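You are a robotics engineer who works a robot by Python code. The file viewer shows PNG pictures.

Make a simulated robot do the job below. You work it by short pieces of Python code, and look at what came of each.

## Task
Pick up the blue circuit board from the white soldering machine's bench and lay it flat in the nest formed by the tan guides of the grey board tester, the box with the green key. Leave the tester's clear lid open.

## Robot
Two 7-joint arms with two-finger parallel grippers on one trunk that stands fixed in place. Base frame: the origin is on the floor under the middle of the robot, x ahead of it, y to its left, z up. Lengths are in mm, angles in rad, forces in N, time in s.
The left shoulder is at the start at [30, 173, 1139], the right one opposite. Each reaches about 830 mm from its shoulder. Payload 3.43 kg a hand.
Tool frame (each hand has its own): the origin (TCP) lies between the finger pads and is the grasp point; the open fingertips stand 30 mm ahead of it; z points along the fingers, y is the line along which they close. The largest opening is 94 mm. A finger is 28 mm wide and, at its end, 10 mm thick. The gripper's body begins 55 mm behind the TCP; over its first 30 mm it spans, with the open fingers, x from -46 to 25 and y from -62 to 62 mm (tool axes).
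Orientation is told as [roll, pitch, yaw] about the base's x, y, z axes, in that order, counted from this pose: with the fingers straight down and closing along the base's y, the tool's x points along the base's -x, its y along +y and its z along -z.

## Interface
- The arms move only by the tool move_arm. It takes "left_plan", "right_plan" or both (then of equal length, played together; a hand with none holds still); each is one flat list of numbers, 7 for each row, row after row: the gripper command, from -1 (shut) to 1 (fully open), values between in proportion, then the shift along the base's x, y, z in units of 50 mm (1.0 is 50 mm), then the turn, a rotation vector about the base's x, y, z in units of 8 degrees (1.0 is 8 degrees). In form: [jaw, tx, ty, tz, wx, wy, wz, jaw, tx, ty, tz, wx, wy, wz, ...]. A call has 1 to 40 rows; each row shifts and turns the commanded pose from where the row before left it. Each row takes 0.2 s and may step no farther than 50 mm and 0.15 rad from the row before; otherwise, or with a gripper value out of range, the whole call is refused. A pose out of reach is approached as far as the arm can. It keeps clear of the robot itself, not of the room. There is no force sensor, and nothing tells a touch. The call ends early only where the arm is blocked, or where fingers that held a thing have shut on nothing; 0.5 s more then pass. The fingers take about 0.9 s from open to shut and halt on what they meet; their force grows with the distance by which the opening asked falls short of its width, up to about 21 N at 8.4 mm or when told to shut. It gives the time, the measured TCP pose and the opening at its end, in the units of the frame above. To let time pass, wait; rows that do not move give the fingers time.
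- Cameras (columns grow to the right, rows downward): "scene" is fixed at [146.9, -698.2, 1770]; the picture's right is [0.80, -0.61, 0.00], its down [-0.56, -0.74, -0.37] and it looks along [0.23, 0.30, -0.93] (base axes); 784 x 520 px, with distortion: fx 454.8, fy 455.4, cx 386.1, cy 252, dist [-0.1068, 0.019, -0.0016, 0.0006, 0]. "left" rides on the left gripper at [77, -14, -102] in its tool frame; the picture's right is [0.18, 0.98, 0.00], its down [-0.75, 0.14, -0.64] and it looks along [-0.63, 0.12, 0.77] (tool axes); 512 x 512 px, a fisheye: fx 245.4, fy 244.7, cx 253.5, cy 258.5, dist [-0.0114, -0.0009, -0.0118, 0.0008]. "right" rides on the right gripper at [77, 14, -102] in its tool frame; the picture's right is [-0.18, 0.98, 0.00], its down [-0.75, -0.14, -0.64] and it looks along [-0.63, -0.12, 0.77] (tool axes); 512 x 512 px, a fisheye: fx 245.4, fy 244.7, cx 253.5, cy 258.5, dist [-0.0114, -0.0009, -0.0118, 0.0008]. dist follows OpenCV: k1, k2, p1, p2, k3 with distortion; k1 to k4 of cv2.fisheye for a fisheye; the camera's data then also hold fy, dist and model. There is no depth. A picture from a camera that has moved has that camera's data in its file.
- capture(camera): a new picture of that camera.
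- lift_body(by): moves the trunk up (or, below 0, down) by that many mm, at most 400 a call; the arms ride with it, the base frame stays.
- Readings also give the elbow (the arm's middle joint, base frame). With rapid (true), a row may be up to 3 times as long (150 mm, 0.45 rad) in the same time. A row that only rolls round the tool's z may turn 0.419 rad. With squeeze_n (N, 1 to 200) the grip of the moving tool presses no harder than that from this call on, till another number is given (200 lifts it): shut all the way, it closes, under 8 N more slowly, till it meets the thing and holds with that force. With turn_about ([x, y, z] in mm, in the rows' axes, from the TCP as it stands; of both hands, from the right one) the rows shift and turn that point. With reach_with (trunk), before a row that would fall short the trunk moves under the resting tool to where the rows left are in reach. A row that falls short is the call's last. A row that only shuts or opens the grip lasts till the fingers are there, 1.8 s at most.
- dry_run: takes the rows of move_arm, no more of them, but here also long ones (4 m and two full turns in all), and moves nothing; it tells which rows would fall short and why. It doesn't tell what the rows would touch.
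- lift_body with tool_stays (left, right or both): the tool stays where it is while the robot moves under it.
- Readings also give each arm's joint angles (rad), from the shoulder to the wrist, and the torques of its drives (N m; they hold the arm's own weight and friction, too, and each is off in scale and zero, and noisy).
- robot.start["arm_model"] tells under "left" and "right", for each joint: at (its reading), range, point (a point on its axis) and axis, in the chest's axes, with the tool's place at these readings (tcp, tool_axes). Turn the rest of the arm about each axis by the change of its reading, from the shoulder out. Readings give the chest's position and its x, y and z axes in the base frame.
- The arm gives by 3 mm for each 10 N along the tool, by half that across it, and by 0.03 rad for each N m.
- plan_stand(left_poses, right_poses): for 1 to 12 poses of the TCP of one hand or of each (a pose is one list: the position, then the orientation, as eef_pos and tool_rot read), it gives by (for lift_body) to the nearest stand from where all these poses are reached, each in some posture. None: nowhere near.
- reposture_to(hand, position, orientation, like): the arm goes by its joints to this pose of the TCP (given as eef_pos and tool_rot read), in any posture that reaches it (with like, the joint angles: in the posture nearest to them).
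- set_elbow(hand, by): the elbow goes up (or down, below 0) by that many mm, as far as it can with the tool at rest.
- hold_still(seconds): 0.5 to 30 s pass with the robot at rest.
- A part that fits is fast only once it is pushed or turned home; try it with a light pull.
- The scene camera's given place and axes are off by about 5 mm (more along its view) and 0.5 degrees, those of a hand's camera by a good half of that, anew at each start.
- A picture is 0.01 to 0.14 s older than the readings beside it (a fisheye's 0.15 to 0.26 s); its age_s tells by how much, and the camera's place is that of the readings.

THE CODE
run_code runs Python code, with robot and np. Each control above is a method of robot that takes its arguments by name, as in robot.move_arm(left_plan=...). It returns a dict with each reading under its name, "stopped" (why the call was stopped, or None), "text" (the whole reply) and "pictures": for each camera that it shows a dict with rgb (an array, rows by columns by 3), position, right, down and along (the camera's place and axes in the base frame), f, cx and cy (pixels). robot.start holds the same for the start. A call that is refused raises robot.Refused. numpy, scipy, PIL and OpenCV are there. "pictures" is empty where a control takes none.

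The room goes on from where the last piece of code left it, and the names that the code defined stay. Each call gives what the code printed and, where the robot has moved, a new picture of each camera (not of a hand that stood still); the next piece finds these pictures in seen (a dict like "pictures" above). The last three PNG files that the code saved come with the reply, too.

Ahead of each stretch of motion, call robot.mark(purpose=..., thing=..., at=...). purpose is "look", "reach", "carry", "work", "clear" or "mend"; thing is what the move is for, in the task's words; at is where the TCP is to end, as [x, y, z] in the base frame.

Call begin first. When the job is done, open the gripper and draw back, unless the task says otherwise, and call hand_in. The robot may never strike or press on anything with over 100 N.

Request:
begin()

```text
The code runs in /workdir/runs/start0.
t: 0.0
left_eef_pos: [429.9, -4.0, 1071.4]
left_tool_rot: [0.0, 0.001, -0.001]
left_grip_width: 94.3
left_joint angles: [-0.483, 0.602, 0.012, 1.721, -0.37, 1.021, 0.721]
left_joint torques: [-1.47, -12.5, 2.73, -5.38, 0.01, -0.1, 0.25]
left_elbow: [215.8, 163.8, 1403.5]
right_eef_pos: [147.8, -527.0, 1020.3]
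right_tool_rot: [0.001, 0.0, 0.001]
right_grip_width: 93.6
right_joint angles: [0.953, 0.042, -0.255, 2.056, -0.169, 0.723, -1.096]
right_joint torques: [-1.05, -10.36, 0.92, -4.5, -0.03, 0.03, -0.02]
right_elbow: [51.2, -329.4, 1425.6]
trunk travel left (down, up): [-256.0, 154.0]
chest position: [0.3, 1.1, 1138.8]
chest axes: [[1.0, 0.0, 0.0], [0.0, 1.0, 0.0], [0.0, 0.0, 1.0]]
at 0 s; pictures: scene, right, left
```

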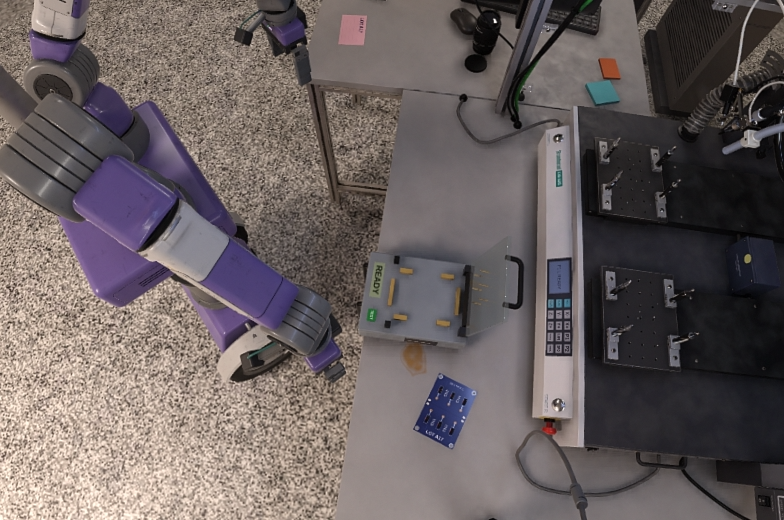

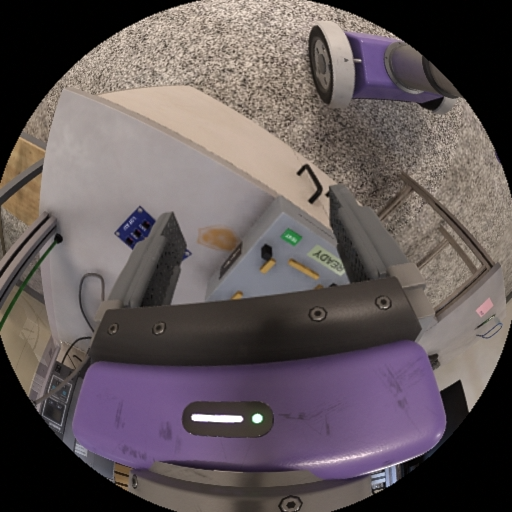

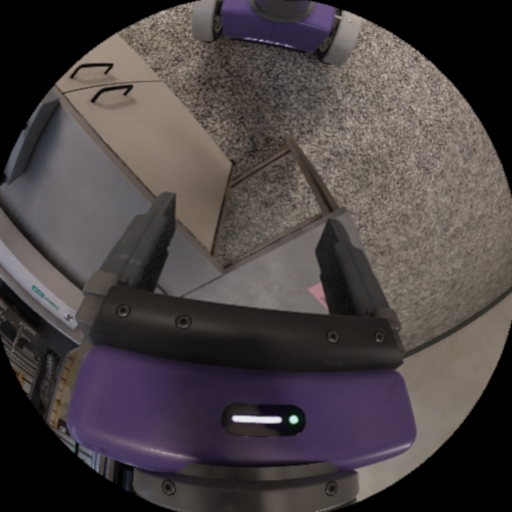

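```python
import cv2, pprint
from PIL import Image
s=robot.start
print(s.keys())
for k,p in s['pictures'].items():
    print(k,{a:b for a,b in p.items() if a!='rgb'})
pprint.pprint(s['arm_model'])
def crop(p,box,sc,name):
    im=Image.fromarray(p['rgb']).crop(box)
    im=im.resize((im.width*sc,im.height*sc),Image.BICUBIC); im.save(name)
P0=s['pictures']
crop(P0['scene'],(345,230,545,360),6,'a.png')
crop(P0['scene'],(395,360,495,460),9,'b.png')
crop(P0['right'],(100,170,360,320),5,'c.png')
```

```text
dict_keys(['stopped', 'text', 't', 'left_eef_pos', 'left_tool_rot', 'left_grip_width', 'left_joint angles', 'left_joint torques', 'left_elbow', 'right_eef_pos', 'right_tool_rot', 'right_grip_width', 'right_joint angles', 'right_joint torques', 'right_elbow', 'trunk travel left (down, up)', 'chest position', 'chest axes', 'pictures', 'arm_model'])
scene {'position': array([ 146.9, -698.2, 1770. ]), 'right': array([ 0.7961, -0.6051,  0.    ]), 'down': array([-0.5612, -0.7383, -0.3741]), 'along': array([ 0.2264,  0.2978, -0.9274]), 'f': 454.8, 'cx': 386.1, 'cy': 252.0, 'fy': 455.4, 'dist': array([-0.1068,  0.019 , -0.0016,  0.0006,  0.    ]), 'model': 'radial', 'age_s': 0.071}
right {'position': array([  70.4, -513.7, 1121.4]), 'right': array([ 1.837e-01,  9.830e-01, -1.000e-04]), 'down': array([ 0.7533, -0.1407,  0.6425]), 'along': array([ 0.6315, -0.1181, -0.7663]), 'f': 245.4, 'cx': 253.5, 'cy': 258.5, 'fy': 244.7, 'dist': array([-0.0114, -0.0009, -0.0118,  0.0008]), 'model': 'fisheye', 'age_s': 0.182}
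left {'position': array([ 352.8,  -18.2, 1173.8]), 'right': array([-1.859e-01,  9.826e-01, -9.000e-04]), 'down': array([0.7535, 0.1431, 0.6417]), 'along': array([ 0.6306,  0.1187, -0.7669]), 'f': 245.4, 'cx': 253.5, 'cy': 258.5, 'fy': 244.7, 'dist': array([-0.0114, -0.0009, -0.0118,  0.0008]), 'model': 'fisheye', 'age_s': 0.179}
{'left': {'at': [-0.48363,
                 0.60214,
                 0.01187,
                 1.72124,
                 -0.37001,
                 1.02119,
                 0.72117],
          'axis': [[0.0, 0.3429, 0.9394],
                   [0.465, 0.8317, -0.3036],
                   [-0.5015, -0.0352, -0.8645],
                   [0.4736, 0.825, -0.3083],
                   [-0.6407, 0.563, 0.5221],
                   [0.6601, 0.7512, 0.0001],
                   [-0.0003, 0.0001, 1.0]],
          'point': [[30.0, 119.2, -148.5],
                    [30.0, 173.4, 0.0],
                    [78.5, 176.8, 83.6],
                    [217.4, 164.8, 264.6],
                    [299.8, 109.4, 243.1],
                    [429.5, -4.5, 137.5],
                    [429.5, -4.5, 67.5]],
          'range': [[-2.25147, 2.25147],
                    [-1.46608, 2.05949],
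                    [-2.56563, 2.56563],
                    [0.03491, 2.56563],
                    [-2.86234, 2.86234],
                    [-2.00713, 2.00713],
                    [-3.00197, 3.00197]],
          'slides': [False, False, False, False, False, False, False],
          'tcp': [429.6, -4.6, -67.5],
          'tool_axes': [[-1.0, -0.0002, -0.0003],
                        [-0.0002, 1.0, -0.0001],
                        [0.0003, -0.0001, -1.0]]},
 'right': {'at': [0.95208,
                  0.04276,
                  -0.25534,
                  2.05652,
                  -0.17,
                  0.72257,
                  -1.09589],
           'axis': [[0.0, 0.3429, -0.9394],
                    [0.8146, 0.5448, 0.1989],
                    [0.0248, -0.3753, 0.9266],
                    [0.9346, 0.3378, 0.1118],
                    [0.3024, -0.5881, -0.7501],
                    [0.8894, 0.4572, 0.0],
                    [0.0, 0.0, -1.0]],
           'point': [[30.0, -119.2, -148.5],
                     [30.0, -173.4, 0.0],
                     [32.4, -209.7, 89.6],
                     [50.6, -325.1, 286.0],
                     [86.0, -407.1, 237.7],
                     [147.2, -526.2, 85.9],
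                     [147.2, -526.2, 15.9]],
           'range': [[-2.25147, 2.25147],
                     [-1.46608, 2.05949],
                     [-2.56563, 2.56563],
                     [0.03491, 2.56563],
                     [-2.86234, 2.86234],
                     [-2.00713, 2.00713],
                     [-3.00197, 3.00197]],
           'slides': [False, False, False, False, False, False, False],
           'tcp': [147.2, -526.2, -119.1],
           'tool_axes': [[-1.0, 0.0001, 0.0],
                         [0.0001, 1.0, 0.0],
                         [0.0, 0.0, -1.0]]}}
at 0 s; pictures: a.png, b.png, c.png
```

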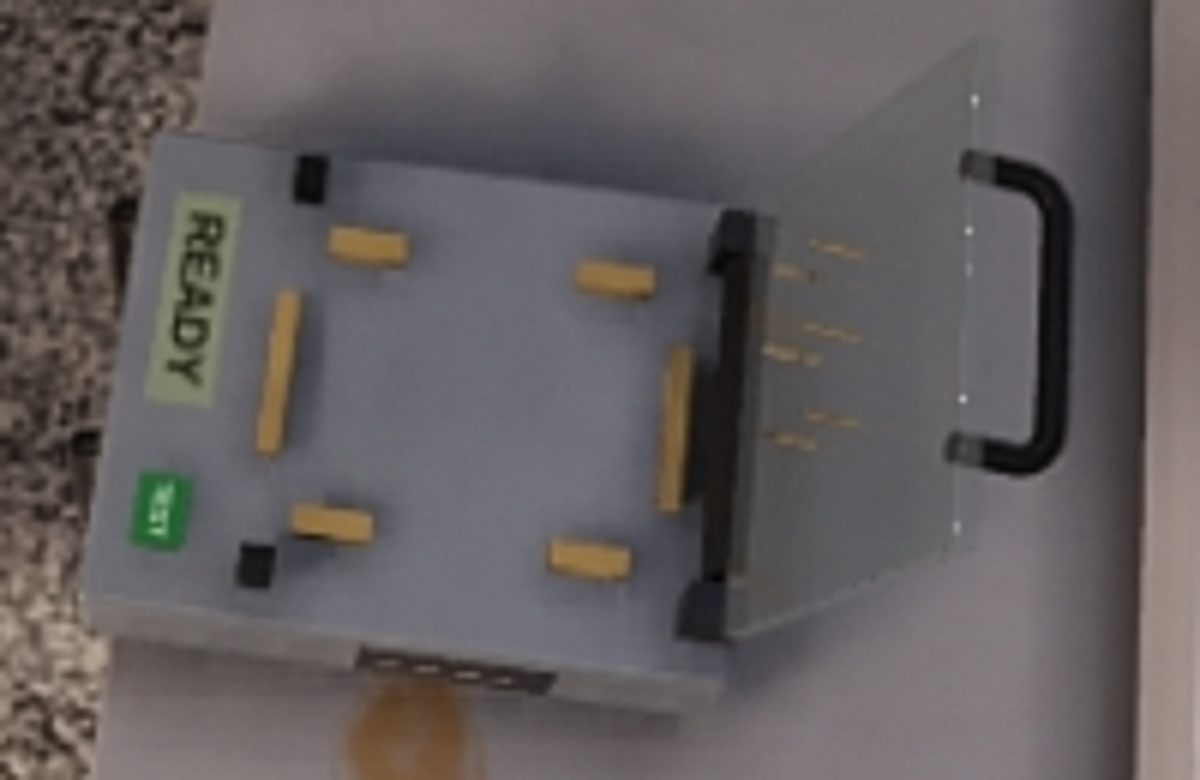

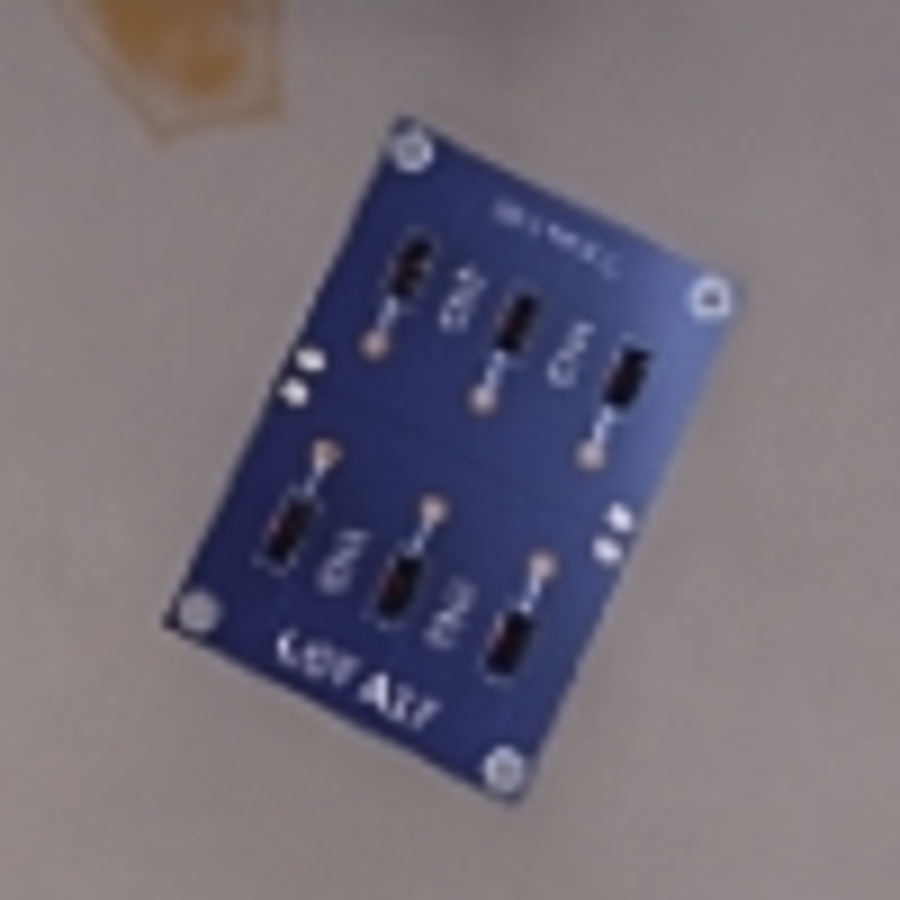

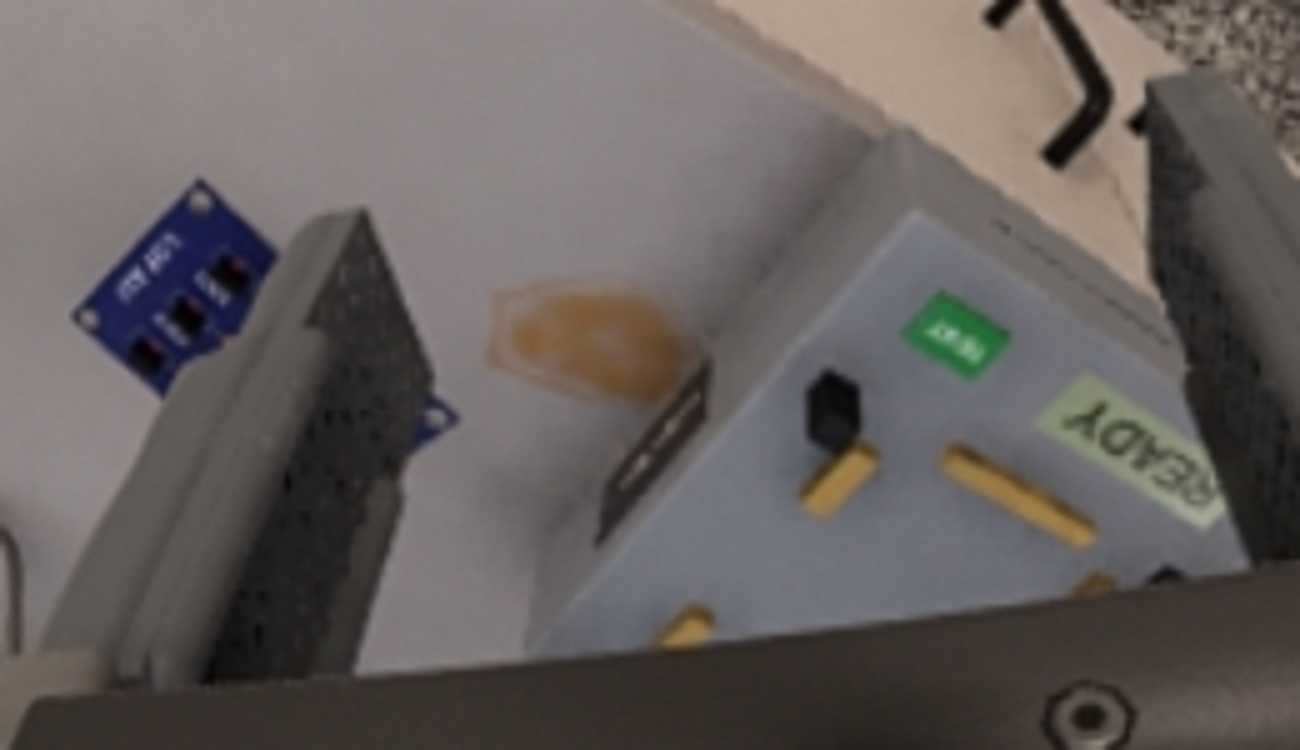

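```python
def K(p): return np.array([[p['f'],0,p['cx']],[0,p['fy'],p['cy']],[0,0,1.]])
def Rc(p):
    M=np.array([p['right'],p['down'],p['along']]).T
    u,_,vt=np.linalg.svd(M); return u@vt
def ray(p,uv):
    pts=np.array(uv,float).reshape(1,1,2)
    if p['model']=='fisheye': n=cv2.fisheye.undistortPoints(pts,K(p),np.array(p['dist'],float))
    else: n=cv2.undistortPoints(pts,K(p),np.array(p['dist'],float))
    d=Rc(p)@np.array([n[0,0,0],n[0,0,1],1]); return np.array(p['position'],float),d/np.linalg.norm(d)
def proj(p,X):
    X=np.array(X,float).reshape(-1,3)
    Y=(X-p['position'])@Rc(p)
    if p['model']=='fisheye': uv,_=cv2.fisheye.projectPoints(Y.reshape(-1,1,3),np.zeros(3),np.zeros(3),K(p),np.array(p['dist'],float))
    else: uv,_=cv2.projectPoints(Y.reshape(-1,1,3),np.zeros(3),np.zeros(3),K(p),np.array(p['dist'],float))
    return uv.reshape(-1,2)
def tri(obs):
    A=np.zeros((3,3));b=np.zeros(3);rs=[]
    for p,uv in obs:
        o,d=ray(p,uv);M=np.eye(3)-np.outer(d,d);A+=M;b+=M@o;rs.append((o,M))
    X=np.linalg.solve(A,b)
    return X,[np.linalg.norm(M@(X-o)) for o,M in rs]
def onz(p,uv,z):
    o,d=ray(p,uv);return o+d*(z-o[2])/d[2]
def un(box,sc,xy): return (box[0]+(xy[0]+.5)/sc-.5, box[1]+(xy[1]+.5)/sc-.5)
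np.set_printoptions(precision=1,suppress=True)
A=lambda *xy:un((345,230),6,xy); B=lambda *xy:un((395,360),9,xy); C=lambda *xy:un((100,170),5,xy)
S,R=P0['scene'],P0['right']
for n,a,c in [('hole LOT L',B(199,611),C(200,202)),('hole LOT R',B(504,769),C(89,318)),('hole far L',B(410,150),C(435,417)),
 ('test',A(160,511),C(957,335)),('corner top',A(86,602),C(918,212)),('guide',A(332,522),C(842,481)),('front guide',A(278,370),C(1020,498)),('black',A(256,566),C(832,425)),('stain',B(162,140),C(495,297))]:
    print(n,tri([(S,a),(R,c)]))
```

```text
hole LOT L (array([ 203.7, -727.4,  794. ]), [np.float64(2.0360897847207355), np.float64(2.0360897847208683)])
hole LOT R (array([ 237. , -796.3,  790.8]), [np.float64(2.1788245651955536), np.float64(2.178824565195582)])
hole far L (array([ 305.5, -677.3,  794.5]), [np.float64(0.5632287914571096), np.float64(0.5632287914570723)])
test (array([ 261.2, -497.9,  856.1]), [np.float64(0.9277246134054052), np.float64(0.9277246134054349)])
corner top (array([ 223.2, -505.5,  852.9]), [np.float64(1.023859795873246), np.float64(1.0238597958732663)])
guide (array([ 305.8, -536.1,  857. ]), [np.float64(0.29345164464994306), np.float64(0.2934516446499078)])
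front guide (array([ 324. , -483.3,  856.1]), [np.float64(1.8980504983585935), np.float64(1.8980504983584578)])
black (array([ 274. , -534.8,  870. ]), [np.float64(0.17126312675728061), np.float64(0.1712631267572331)])
stain (array([ 261.1, -639.9,  795.5]), [np.float64(0.9764719596519273), np.float64(0.9764719596518157)])
at 0 s; pictures: none, as the robot has not moved
```

```python
bc=np.array([onz(S,B(*c),793) for c in [(402,113),(748,282),(517,804),(162,622)]])
print(bc,bc.mean(0),[np.linalg.norm(bc[i]-bc[(i+1)%4]) for i in range(4)])
d=(bc[0]+bc[1]-bc[2]-bc[3]);print('yaw',np.degrees(np.arctan2(d[1],d[0])))
g={'FL':[(331,227),(408,233),(406,262),(329,256)],'BL':[(578,261),(655,267),(653,295),(576,289)],'FR':[(295,504),(373,512),(370,540),(292,531)],'BR':[(551,539),(631,547),(628,576),(548,568)],'F':[(280,291),(301,293),(279,453),(257,450)],'B':[(672,346),(694,348),(680,512),(657,510)]}
for k,v in g.items():
    X=np.array([onz(S,A(*c),858) for c in v]);print(k,X.mean(0),X.tolist())
def ortho(p,c,yaw,z,half=(120,120),sc=4):
    u=np.array([np.cos(yaw),np.sin(yaw),0]);v=np.array([-np.sin(yaw),np.cos(yaw),0])
    a=(np.arange(2*half[0]*sc))/sc-half[0]; b=half[1]-(np.arange(2*half[1]*sc))/sc
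    aa,bb=np.meshgrid(a,b)
    X=np.array([c[0],c[1],z])+aa[...,None]*u+bb[...,None]*v
    uv=proj(p,X.reshape(-1,3)).reshape(aa.shape+(2,)).astype(np.float32)
    return cv2.remap(p['rgb'],uv[...,0],uv[...,1],cv2.INTER_CUBIC)
Image.fromarray(ortho(S,(400,-550),0,793,(450,450),1)).save('a.png')
print('lid', [onz(S,A(*c),z) for c in [(975,37),(955,552),(1050,310)] for z in (1000,1050)], onz(S,A(720,420),880))
crop(P0['left'],(0,60,160,260),5,'b.png')
crop(P0['right'],(105,195,205,270),12,'c.png')
```

```text
[[ 309.3 -669.9  793. ]
 [ 348.4 -749.4  793. ]
 [ 232.5 -804.7  793. ]
 [ 193.8 -725.2  793. ]] [ 271.  -737.3  793. ] [np.float64(88.55293159953331), np.float64(128.44808035550915), np.float64(88.30652423157005), np.float64(128.01950712004864)]
yaw 25.555942716400054
FL [ 377.8 -464.4  858. ] [[371.27969831210515, -451.15477386187297, 858.0], [391.67194002713927, -469.5172454112892, 858.0], [384.3276621914854, -477.6273004295286, 858.0], [364.0142879425596, -459.344934187445, 858.0]]
BL [ 439.6 -527.3  858. ] [[433.0882511091146, -514.3101892305212, 858.0], [453.40887802494035, -532.6434810029257, 858.0], [446.0759789330864, -540.190696610536, 858.0], [425.8344754535974, -521.9298846903505, 858.0]]
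FR [ 306. -536.  858.] [[299.5480015538442, -523.3585381508248, 858.0000000000001], [319.0726400655247, -541.7562525517355, 858.0], [312.2137600332861, -548.8350520386634, 858.0], [292.966016092244, -530.2330560537994, 858.0]]
BR [ 367.9 -599.1  858. ] [[361.5475734858459, -586.0966440915711, 858.0], [381.49313700040136, -604.9083738274077, 858.0], [374.2074759994428, -612.0079019604373, 857.9999999999999], [354.33351815963476, -593.2680457439938, 858.0]]
F [ 324.2 -482.4  858. ] [[342.25443742518985, -459.20402197973806, 858.0], [347.6924229763771, -464.27170516560705, 858.0], [306.1562283781557, -505.72575547120323, 858.0], [300.76487519983533, -500.2856184144108, 858.0]]
B [ 420.9 -582.2  858. ] [[439.20092225494784, -558.6382241719725, 858.0], [444.87897185382724, -563.906416456544, 858.0], [402.75201699406324, -605.7909897497472, 858.0], [396.9233045880078, -600.4278981007749, 858.0]]
lid [array([ 534.3, -561.6, 1000. ]), array([ 509.1, -570.5, 1050. ]), array([ 418.6, -678.1, 1000. ]), array([ 401. , -679.4, 1050. ]), array([ 491.4, -641.1, 1000. ]), array([ 469. , -644.8, 1050. ])] [ 428.1 -592.   880. ]
at 0 s; pictures: a.png, b.png, c.png
```

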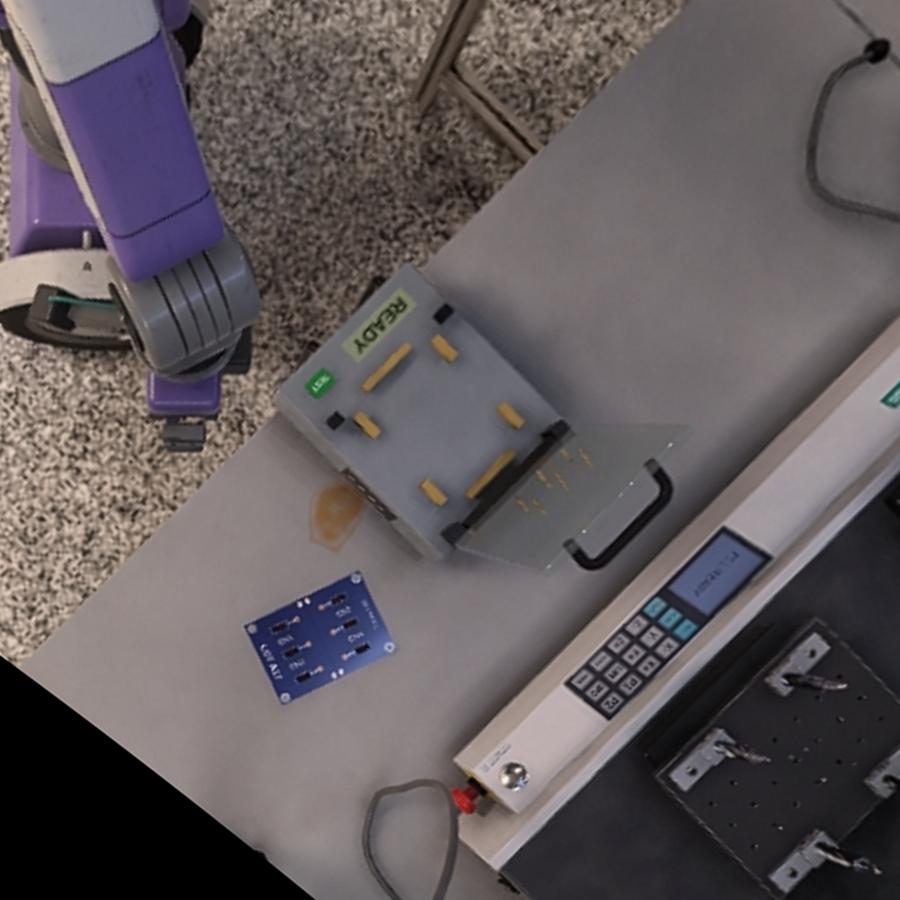

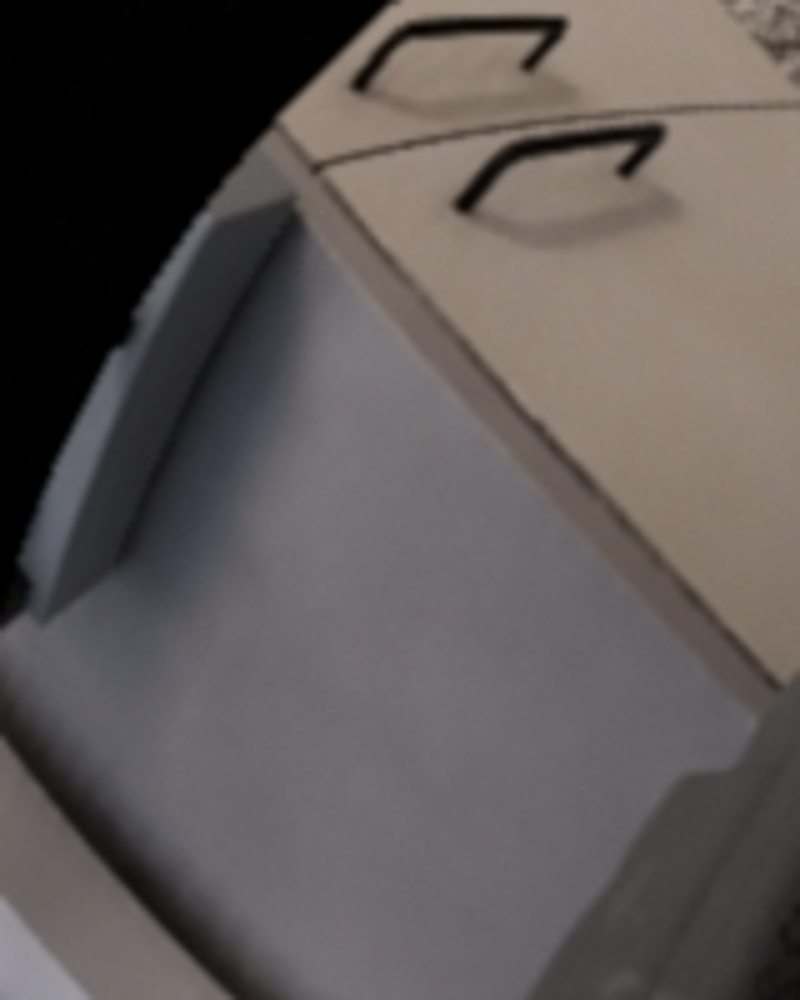

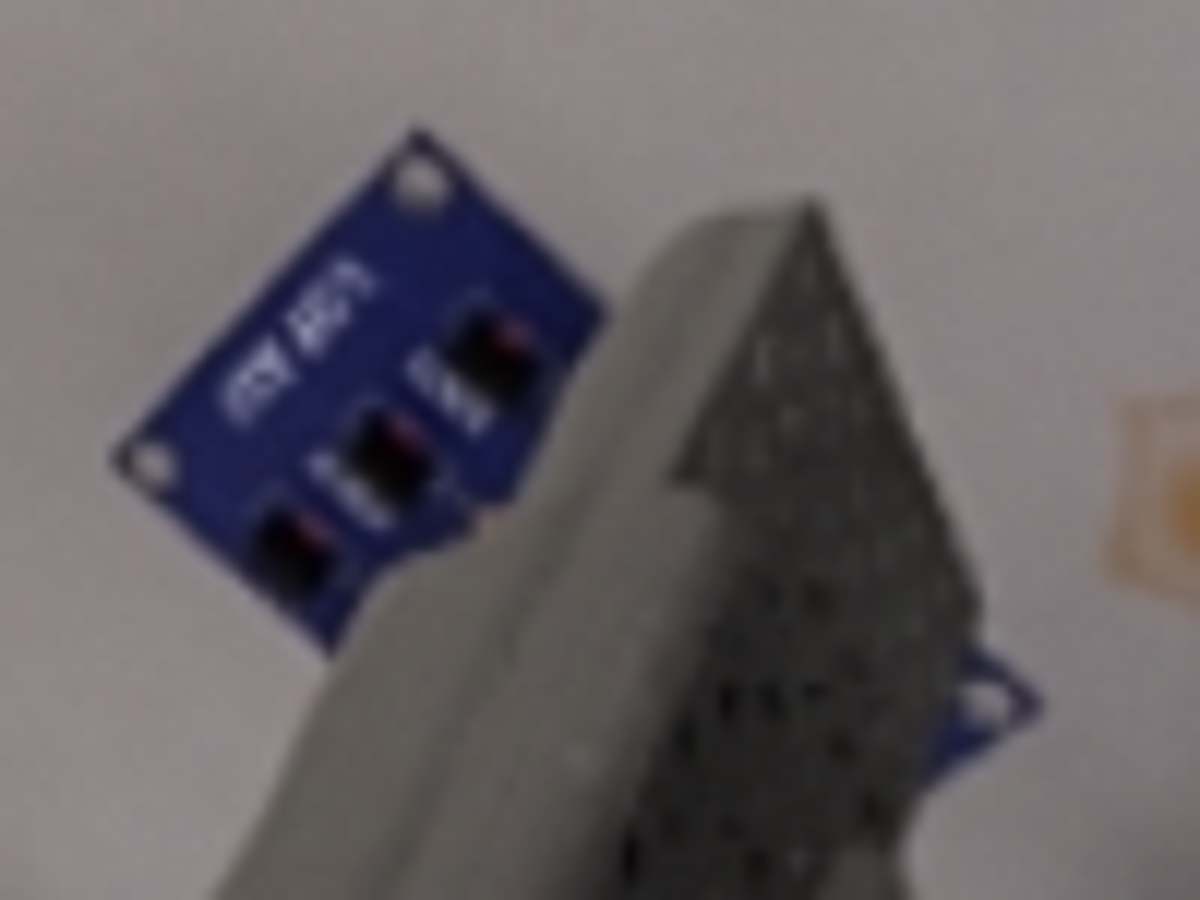

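```python
from scipy.spatial.transform import Rotation as Ro
R0=np.diag([-1.,1,-1])
def Rtool(rpy): return Ro.from_euler('xyz',rpy).as_matrix()@R0
def rows(dp,rv,n,jaw,ease=True):
    t=np.linspace(0,1,n+1); s=(1-np.cos(np.pi*t))/2 if ease else t
    if ease: s=0.6*s+0.4*t
    out=[]
    for w in np.diff(s): out+= [jaw]+list(np.array(dp,float)*w/50)+list(np.degrees(np.array(rv,float))*w/8)
    return [float(x) for x in out]
def delta(st,pos,rpy):
    dp=np.array(pos,float)-st['right_eef_pos']
    rv=(Ro.from_euler('xyz',rpy)*Ro.from_euler('xyz',st['right_tool_rot']).inv()).as_rotvec()
    return dp,rv
st=robot.start
dp,rv=delta(st,[271,-737,890],[0,0,np.radians(25.6)])
pl=rows(dp,rv,9,1)
full=pl+rows([0,0,-70],[0,0,0],2,1)+rows([0,0,110],[0,0,0],3,1)+rows([102,205,0],[0,0,np.radians(-71.3)],12,1)+rows([0,0,-50],[0,0,0],2,1)
print(robot.dry_run(right_plan=full)['text'])
```

```text
every row is in reach
at 0 s; pictures: scene
```

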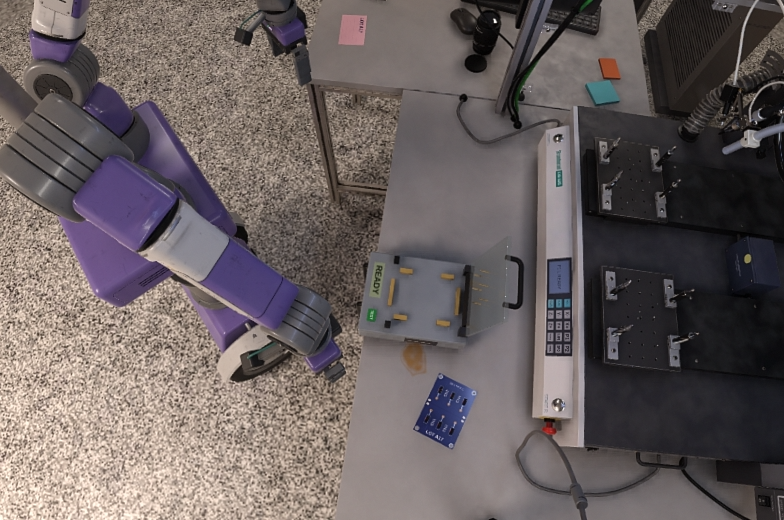

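```python
robot.mark(purpose='reach',thing='blue circuit board',at=[271,-737,890])
st=robot.move_arm(right_plan=pl); print(st['text']); st1=st
print(st['pictures'].keys())
```

```text
t: 2.3
left_eef_pos: [429.9, -3.9, 1071.5]
left_tool_rot: [0.0, 0.001, -0.001]
left_grip_width: 94.3
left_joint angles: [-0.483, 0.602, 0.012, 1.721, -0.37, 1.021, 0.721]
left_joint torques: [-1.5, -12.11, 2.67, -5.42, -0.04, -0.09, 0.25]
left_elbow: [215.8, 163.8, 1403.5]
right_eef_pos: [269.4, -736.6, 889.3]
right_tool_rot: [-0.001, 0.001, 0.45]
right_grip_width: 93.6
right_joint angles: [1.126, 1.035, -0.108, 0.6, -0.047, 1.187, -1.602]
right_joint torques: [-3.19, -19.81, -0.23, -5.57, -0.13, -0.03, 0.01]
right_elbow: [152.6, -471.6, 1174.4]
right joints allow a turn about the tool's z of: [4.712, -1.571]
trunk travel left (down, up): [-256.0, 154.0]
chest position: [0.3, 1.2, 1138.8]
chest axes: [[1.0, 0.0, 0.0], [0.0, 1.0, -0.0001], [0.0, 0.0001, 1.0]]
dict_keys([])
at 2 s; pictures: scene, right
```

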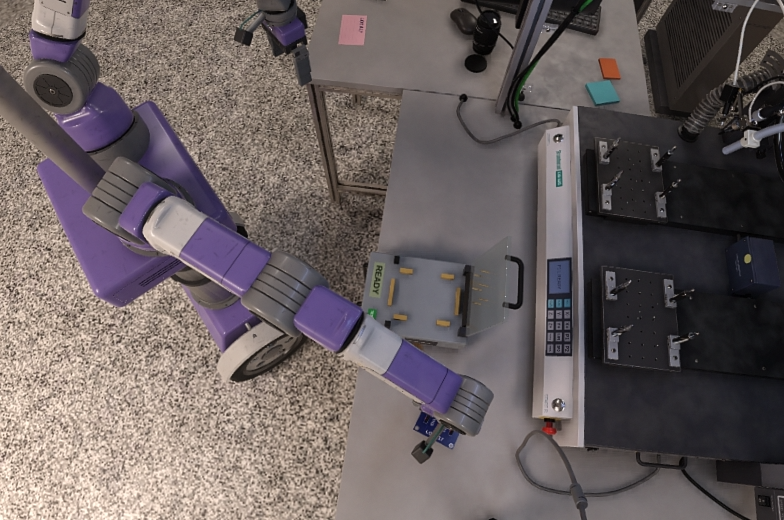

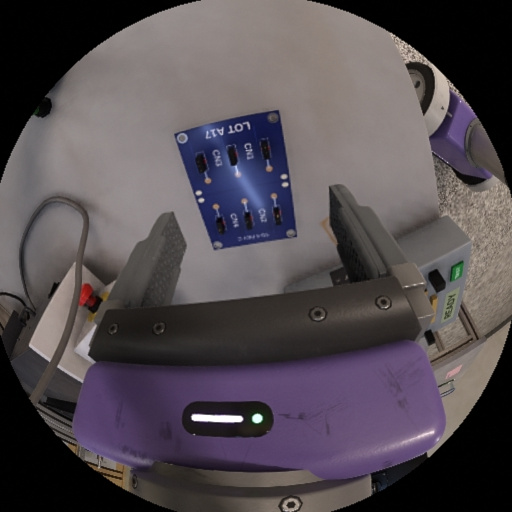

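```python
R1=seen['right'];S1=seen['scene']
print({a:b for a,b in R1.items() if a!='rgb'})
crop(R1,(165,100,315,260),8,'a.png')
crop(R1,(130,200,210,310),10,'b.png')
crop(R1,(310,170,390,290),10,'c.png')
```

```text
{'position': array([ 192.5, -757.4,  991.6]), 'right': array([-0.3,  1. ,  0. ]), 'down': array([0.7, 0.2, 0.6]), 'along': array([ 0.6,  0.2, -0.8]), 'f': 245.4, 'cx': 253.5, 'cy': 258.5, 'fy': 244.7, 'dist': array([-0., -0., -0.,  0.]), 'model': 'fisheye', 'age_s': 0.176}
at 2 s; pictures: a.png, b.png, c.png
```

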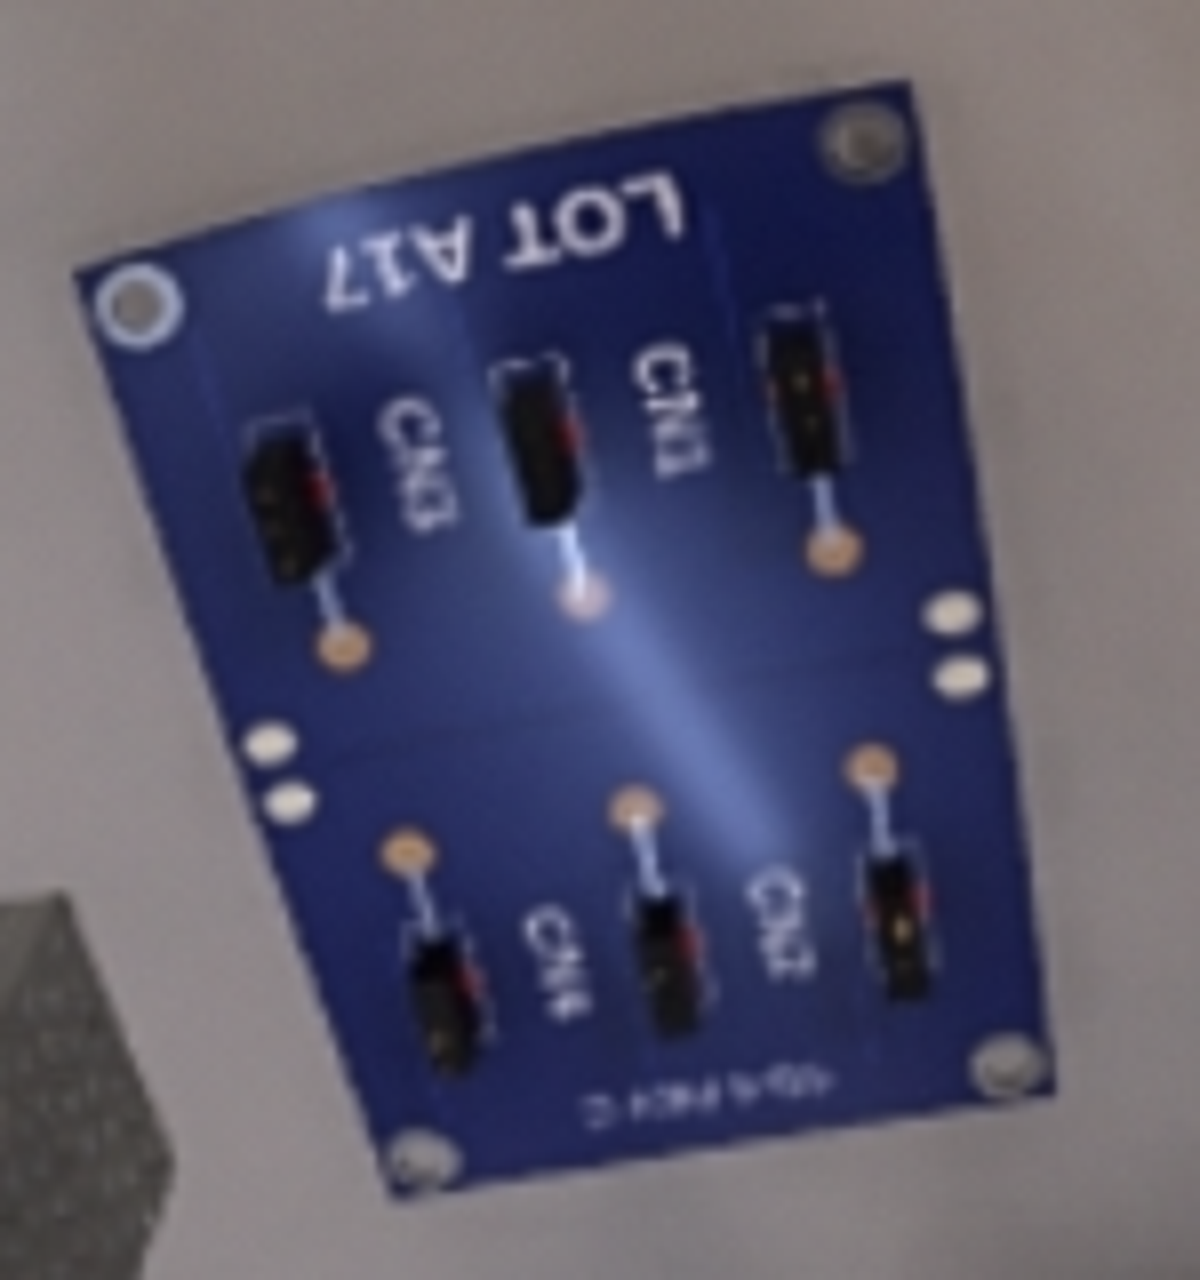

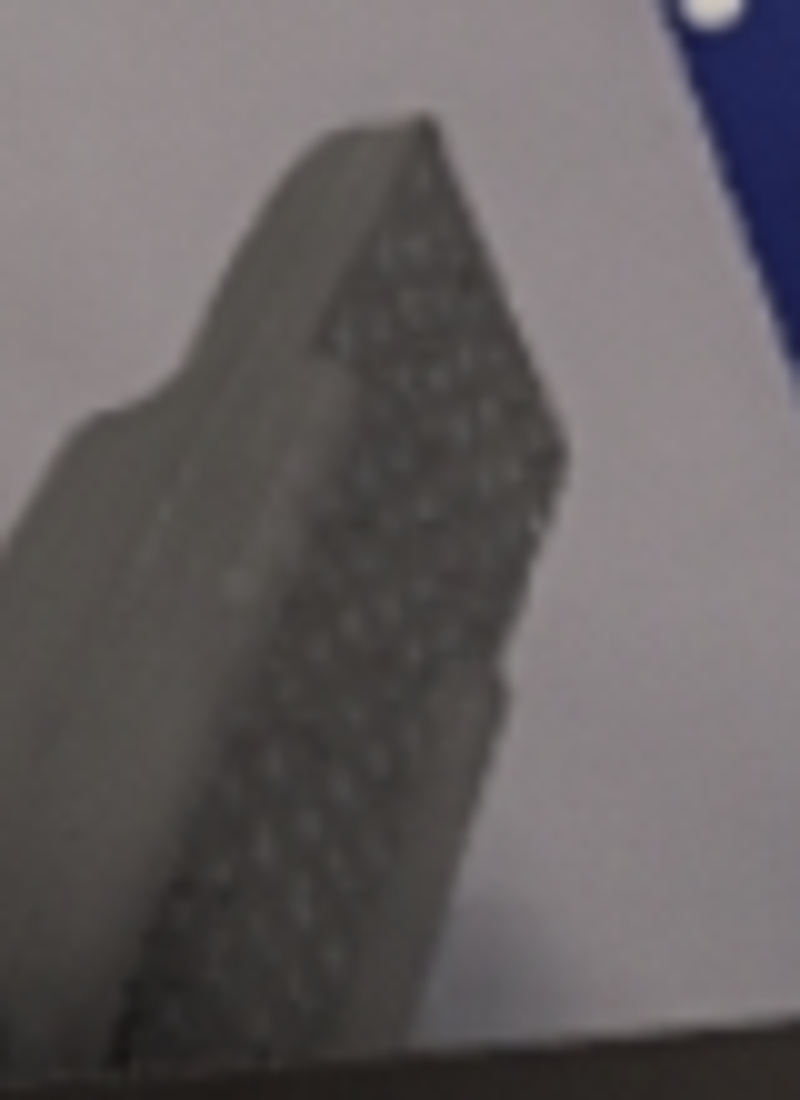

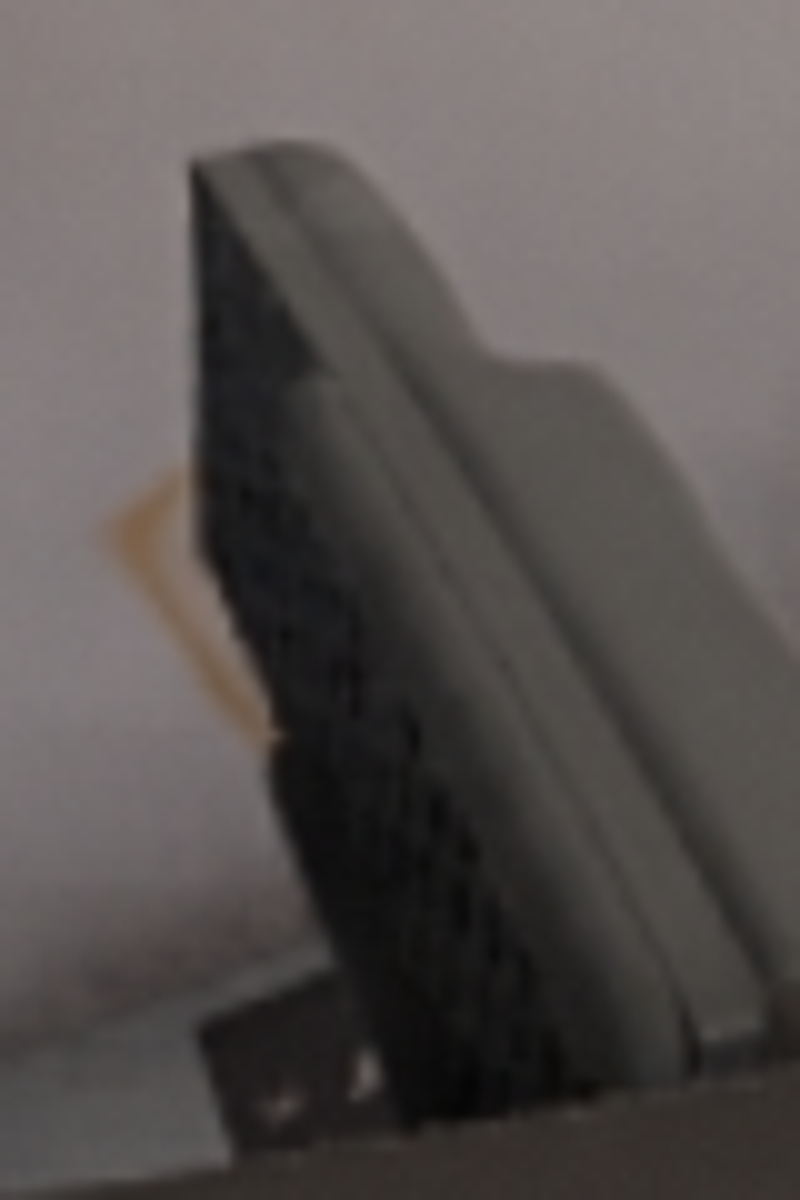

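```python
np.set_printoptions(precision=2,suppress=True)
D=lambda *xy:un((165,100),8,xy); E=lambda *xy:un((105,195),12,xy)
cS=[B(*c) for c in [(402,113),(748,282),(517,804),(162,622)]]
c1=[D(1057,1096),D(391,1203),D(72,268),D(912,77)]
c0=[E(1046,706),None,E(107,461),E(418,122)]
for i in range(4):
    print(i,'S+R1',tri([(S,cS[i]),(R1,c1[i])]))
    if c0[i]: print('  R0+R1',tri([(R,c0[i]),(R1,c1[i])]))
for z in (790,793,796):
    bc=np.array([onz(R1,c,z) for c in c1]);d=(bc[0]+bc[1]-bc[2]-bc[3])
    print(z,bc.mean(0),np.array([np.linalg.norm(bc[i]-bc[(i+1)%4]) for i in range(4)]),np.degrees(np.arctan2(d[1],d[0])))
def toolcam(p,st):
    Rt=Rtool(st['right_tool_rot']);q=dict(p)
    q['position']=Rt.T@(p['position']-np.array(st['right_eef_pos']))
    for k in('right','down','along'):q[k]=Rt.T@p[k]
    return q
T=toolcam(R1,st1);print(T['position'],Rc(T))
tips=[un((130,200),10,(430,113)),un((130,200),10,(571,452)),un((310,170),10,(190,158)),un((310,170),10,(198,550))]
for t in tips: print(onz(T,t,30))
```

```text
0 S+R1 (array([ 313.82, -673.97,  786.87]), [np.float64(5.4877373791494035), np.float64(5.487737379149076)])
  R0+R1 (array([ 320.98, -675.41,  779.15]), [np.float64(1.0810560762572092), np.float64(1.0810560762572632)])
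1 S+R1 (array([ 347.95, -753.3 ,  797.15]), [np.float64(4.175906130301143), np.float64(4.175906130301245)])
2 S+R1 (array([ 228.68, -799.13,  840.41]), [np.float64(0.5283724799490672), np.float64(0.5283724799492009)])
  R0+R1 (array([ 244.32, -816.56,  775.87]), [np.float64(0.3859343331357832), np.float64(0.3859343331358487)])
3 S+R1 (array([ 201.52, -727.15,  728.3 ]), [np.float64(4.560376469190244), np.float64(4.560376469190238)])
  R0+R1 (array([ 203.15, -733.04,  777.36]), [np.float64(0.4445007130929665), np.float64(0.4445007130928744)])
790 [ 278.52 -745.89  790.  ] [ 87.23 125.74  87.15 125.43] 26.00941993944911
793 [ 277.24 -746.07  793.  ] [ 85.94 123.87  85.86 123.57] 26.009419939449117
796 [ 275.96 -746.24  796.  ] [ 84.64 122.    84.56 121.7 ] 26.009419939449124
[  78.39   14.62 -102.24] [[-0.19 -0.75 -0.63]
 [ 0.98 -0.14 -0.12]
 [-0.   -0.64  0.77]]
[ 18.15 -48.66  30.  ]
[ -9.28 -48.66  30.  ]
[17.17 48.43 30.  ]
[-10.95  48.22  30.  ]
at 2 s; pictures: none, as the robot has not moved
```

```python
c=robot.capture(camera='right');print(c['text']);print(c.keys())
p=c['pictures']['right'];print(p['position'],R1['position'],Rc(p)-Rc(R1))
print(toolcam(R,robot.start)['position'])
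crop(R1,(380,190,500,350),8,'a.png')
crop(R,(190,185,360,305),7,'b.png')
crop(R1,(0,180,140,380),6,'c.png')
```

```text
taken
dict_keys(['stopped', 'text', 'taken', 'pictures'])
[ 192.5 -757.4  991.6] [ 192.5 -757.4  991.6] [[0. 0. 0.]
 [0. 0. 0.]
 [0. 0. 0.]]
[  77.39   13.48 -101.09]
at 2 s; pictures: a.png, b.png, c.png
```

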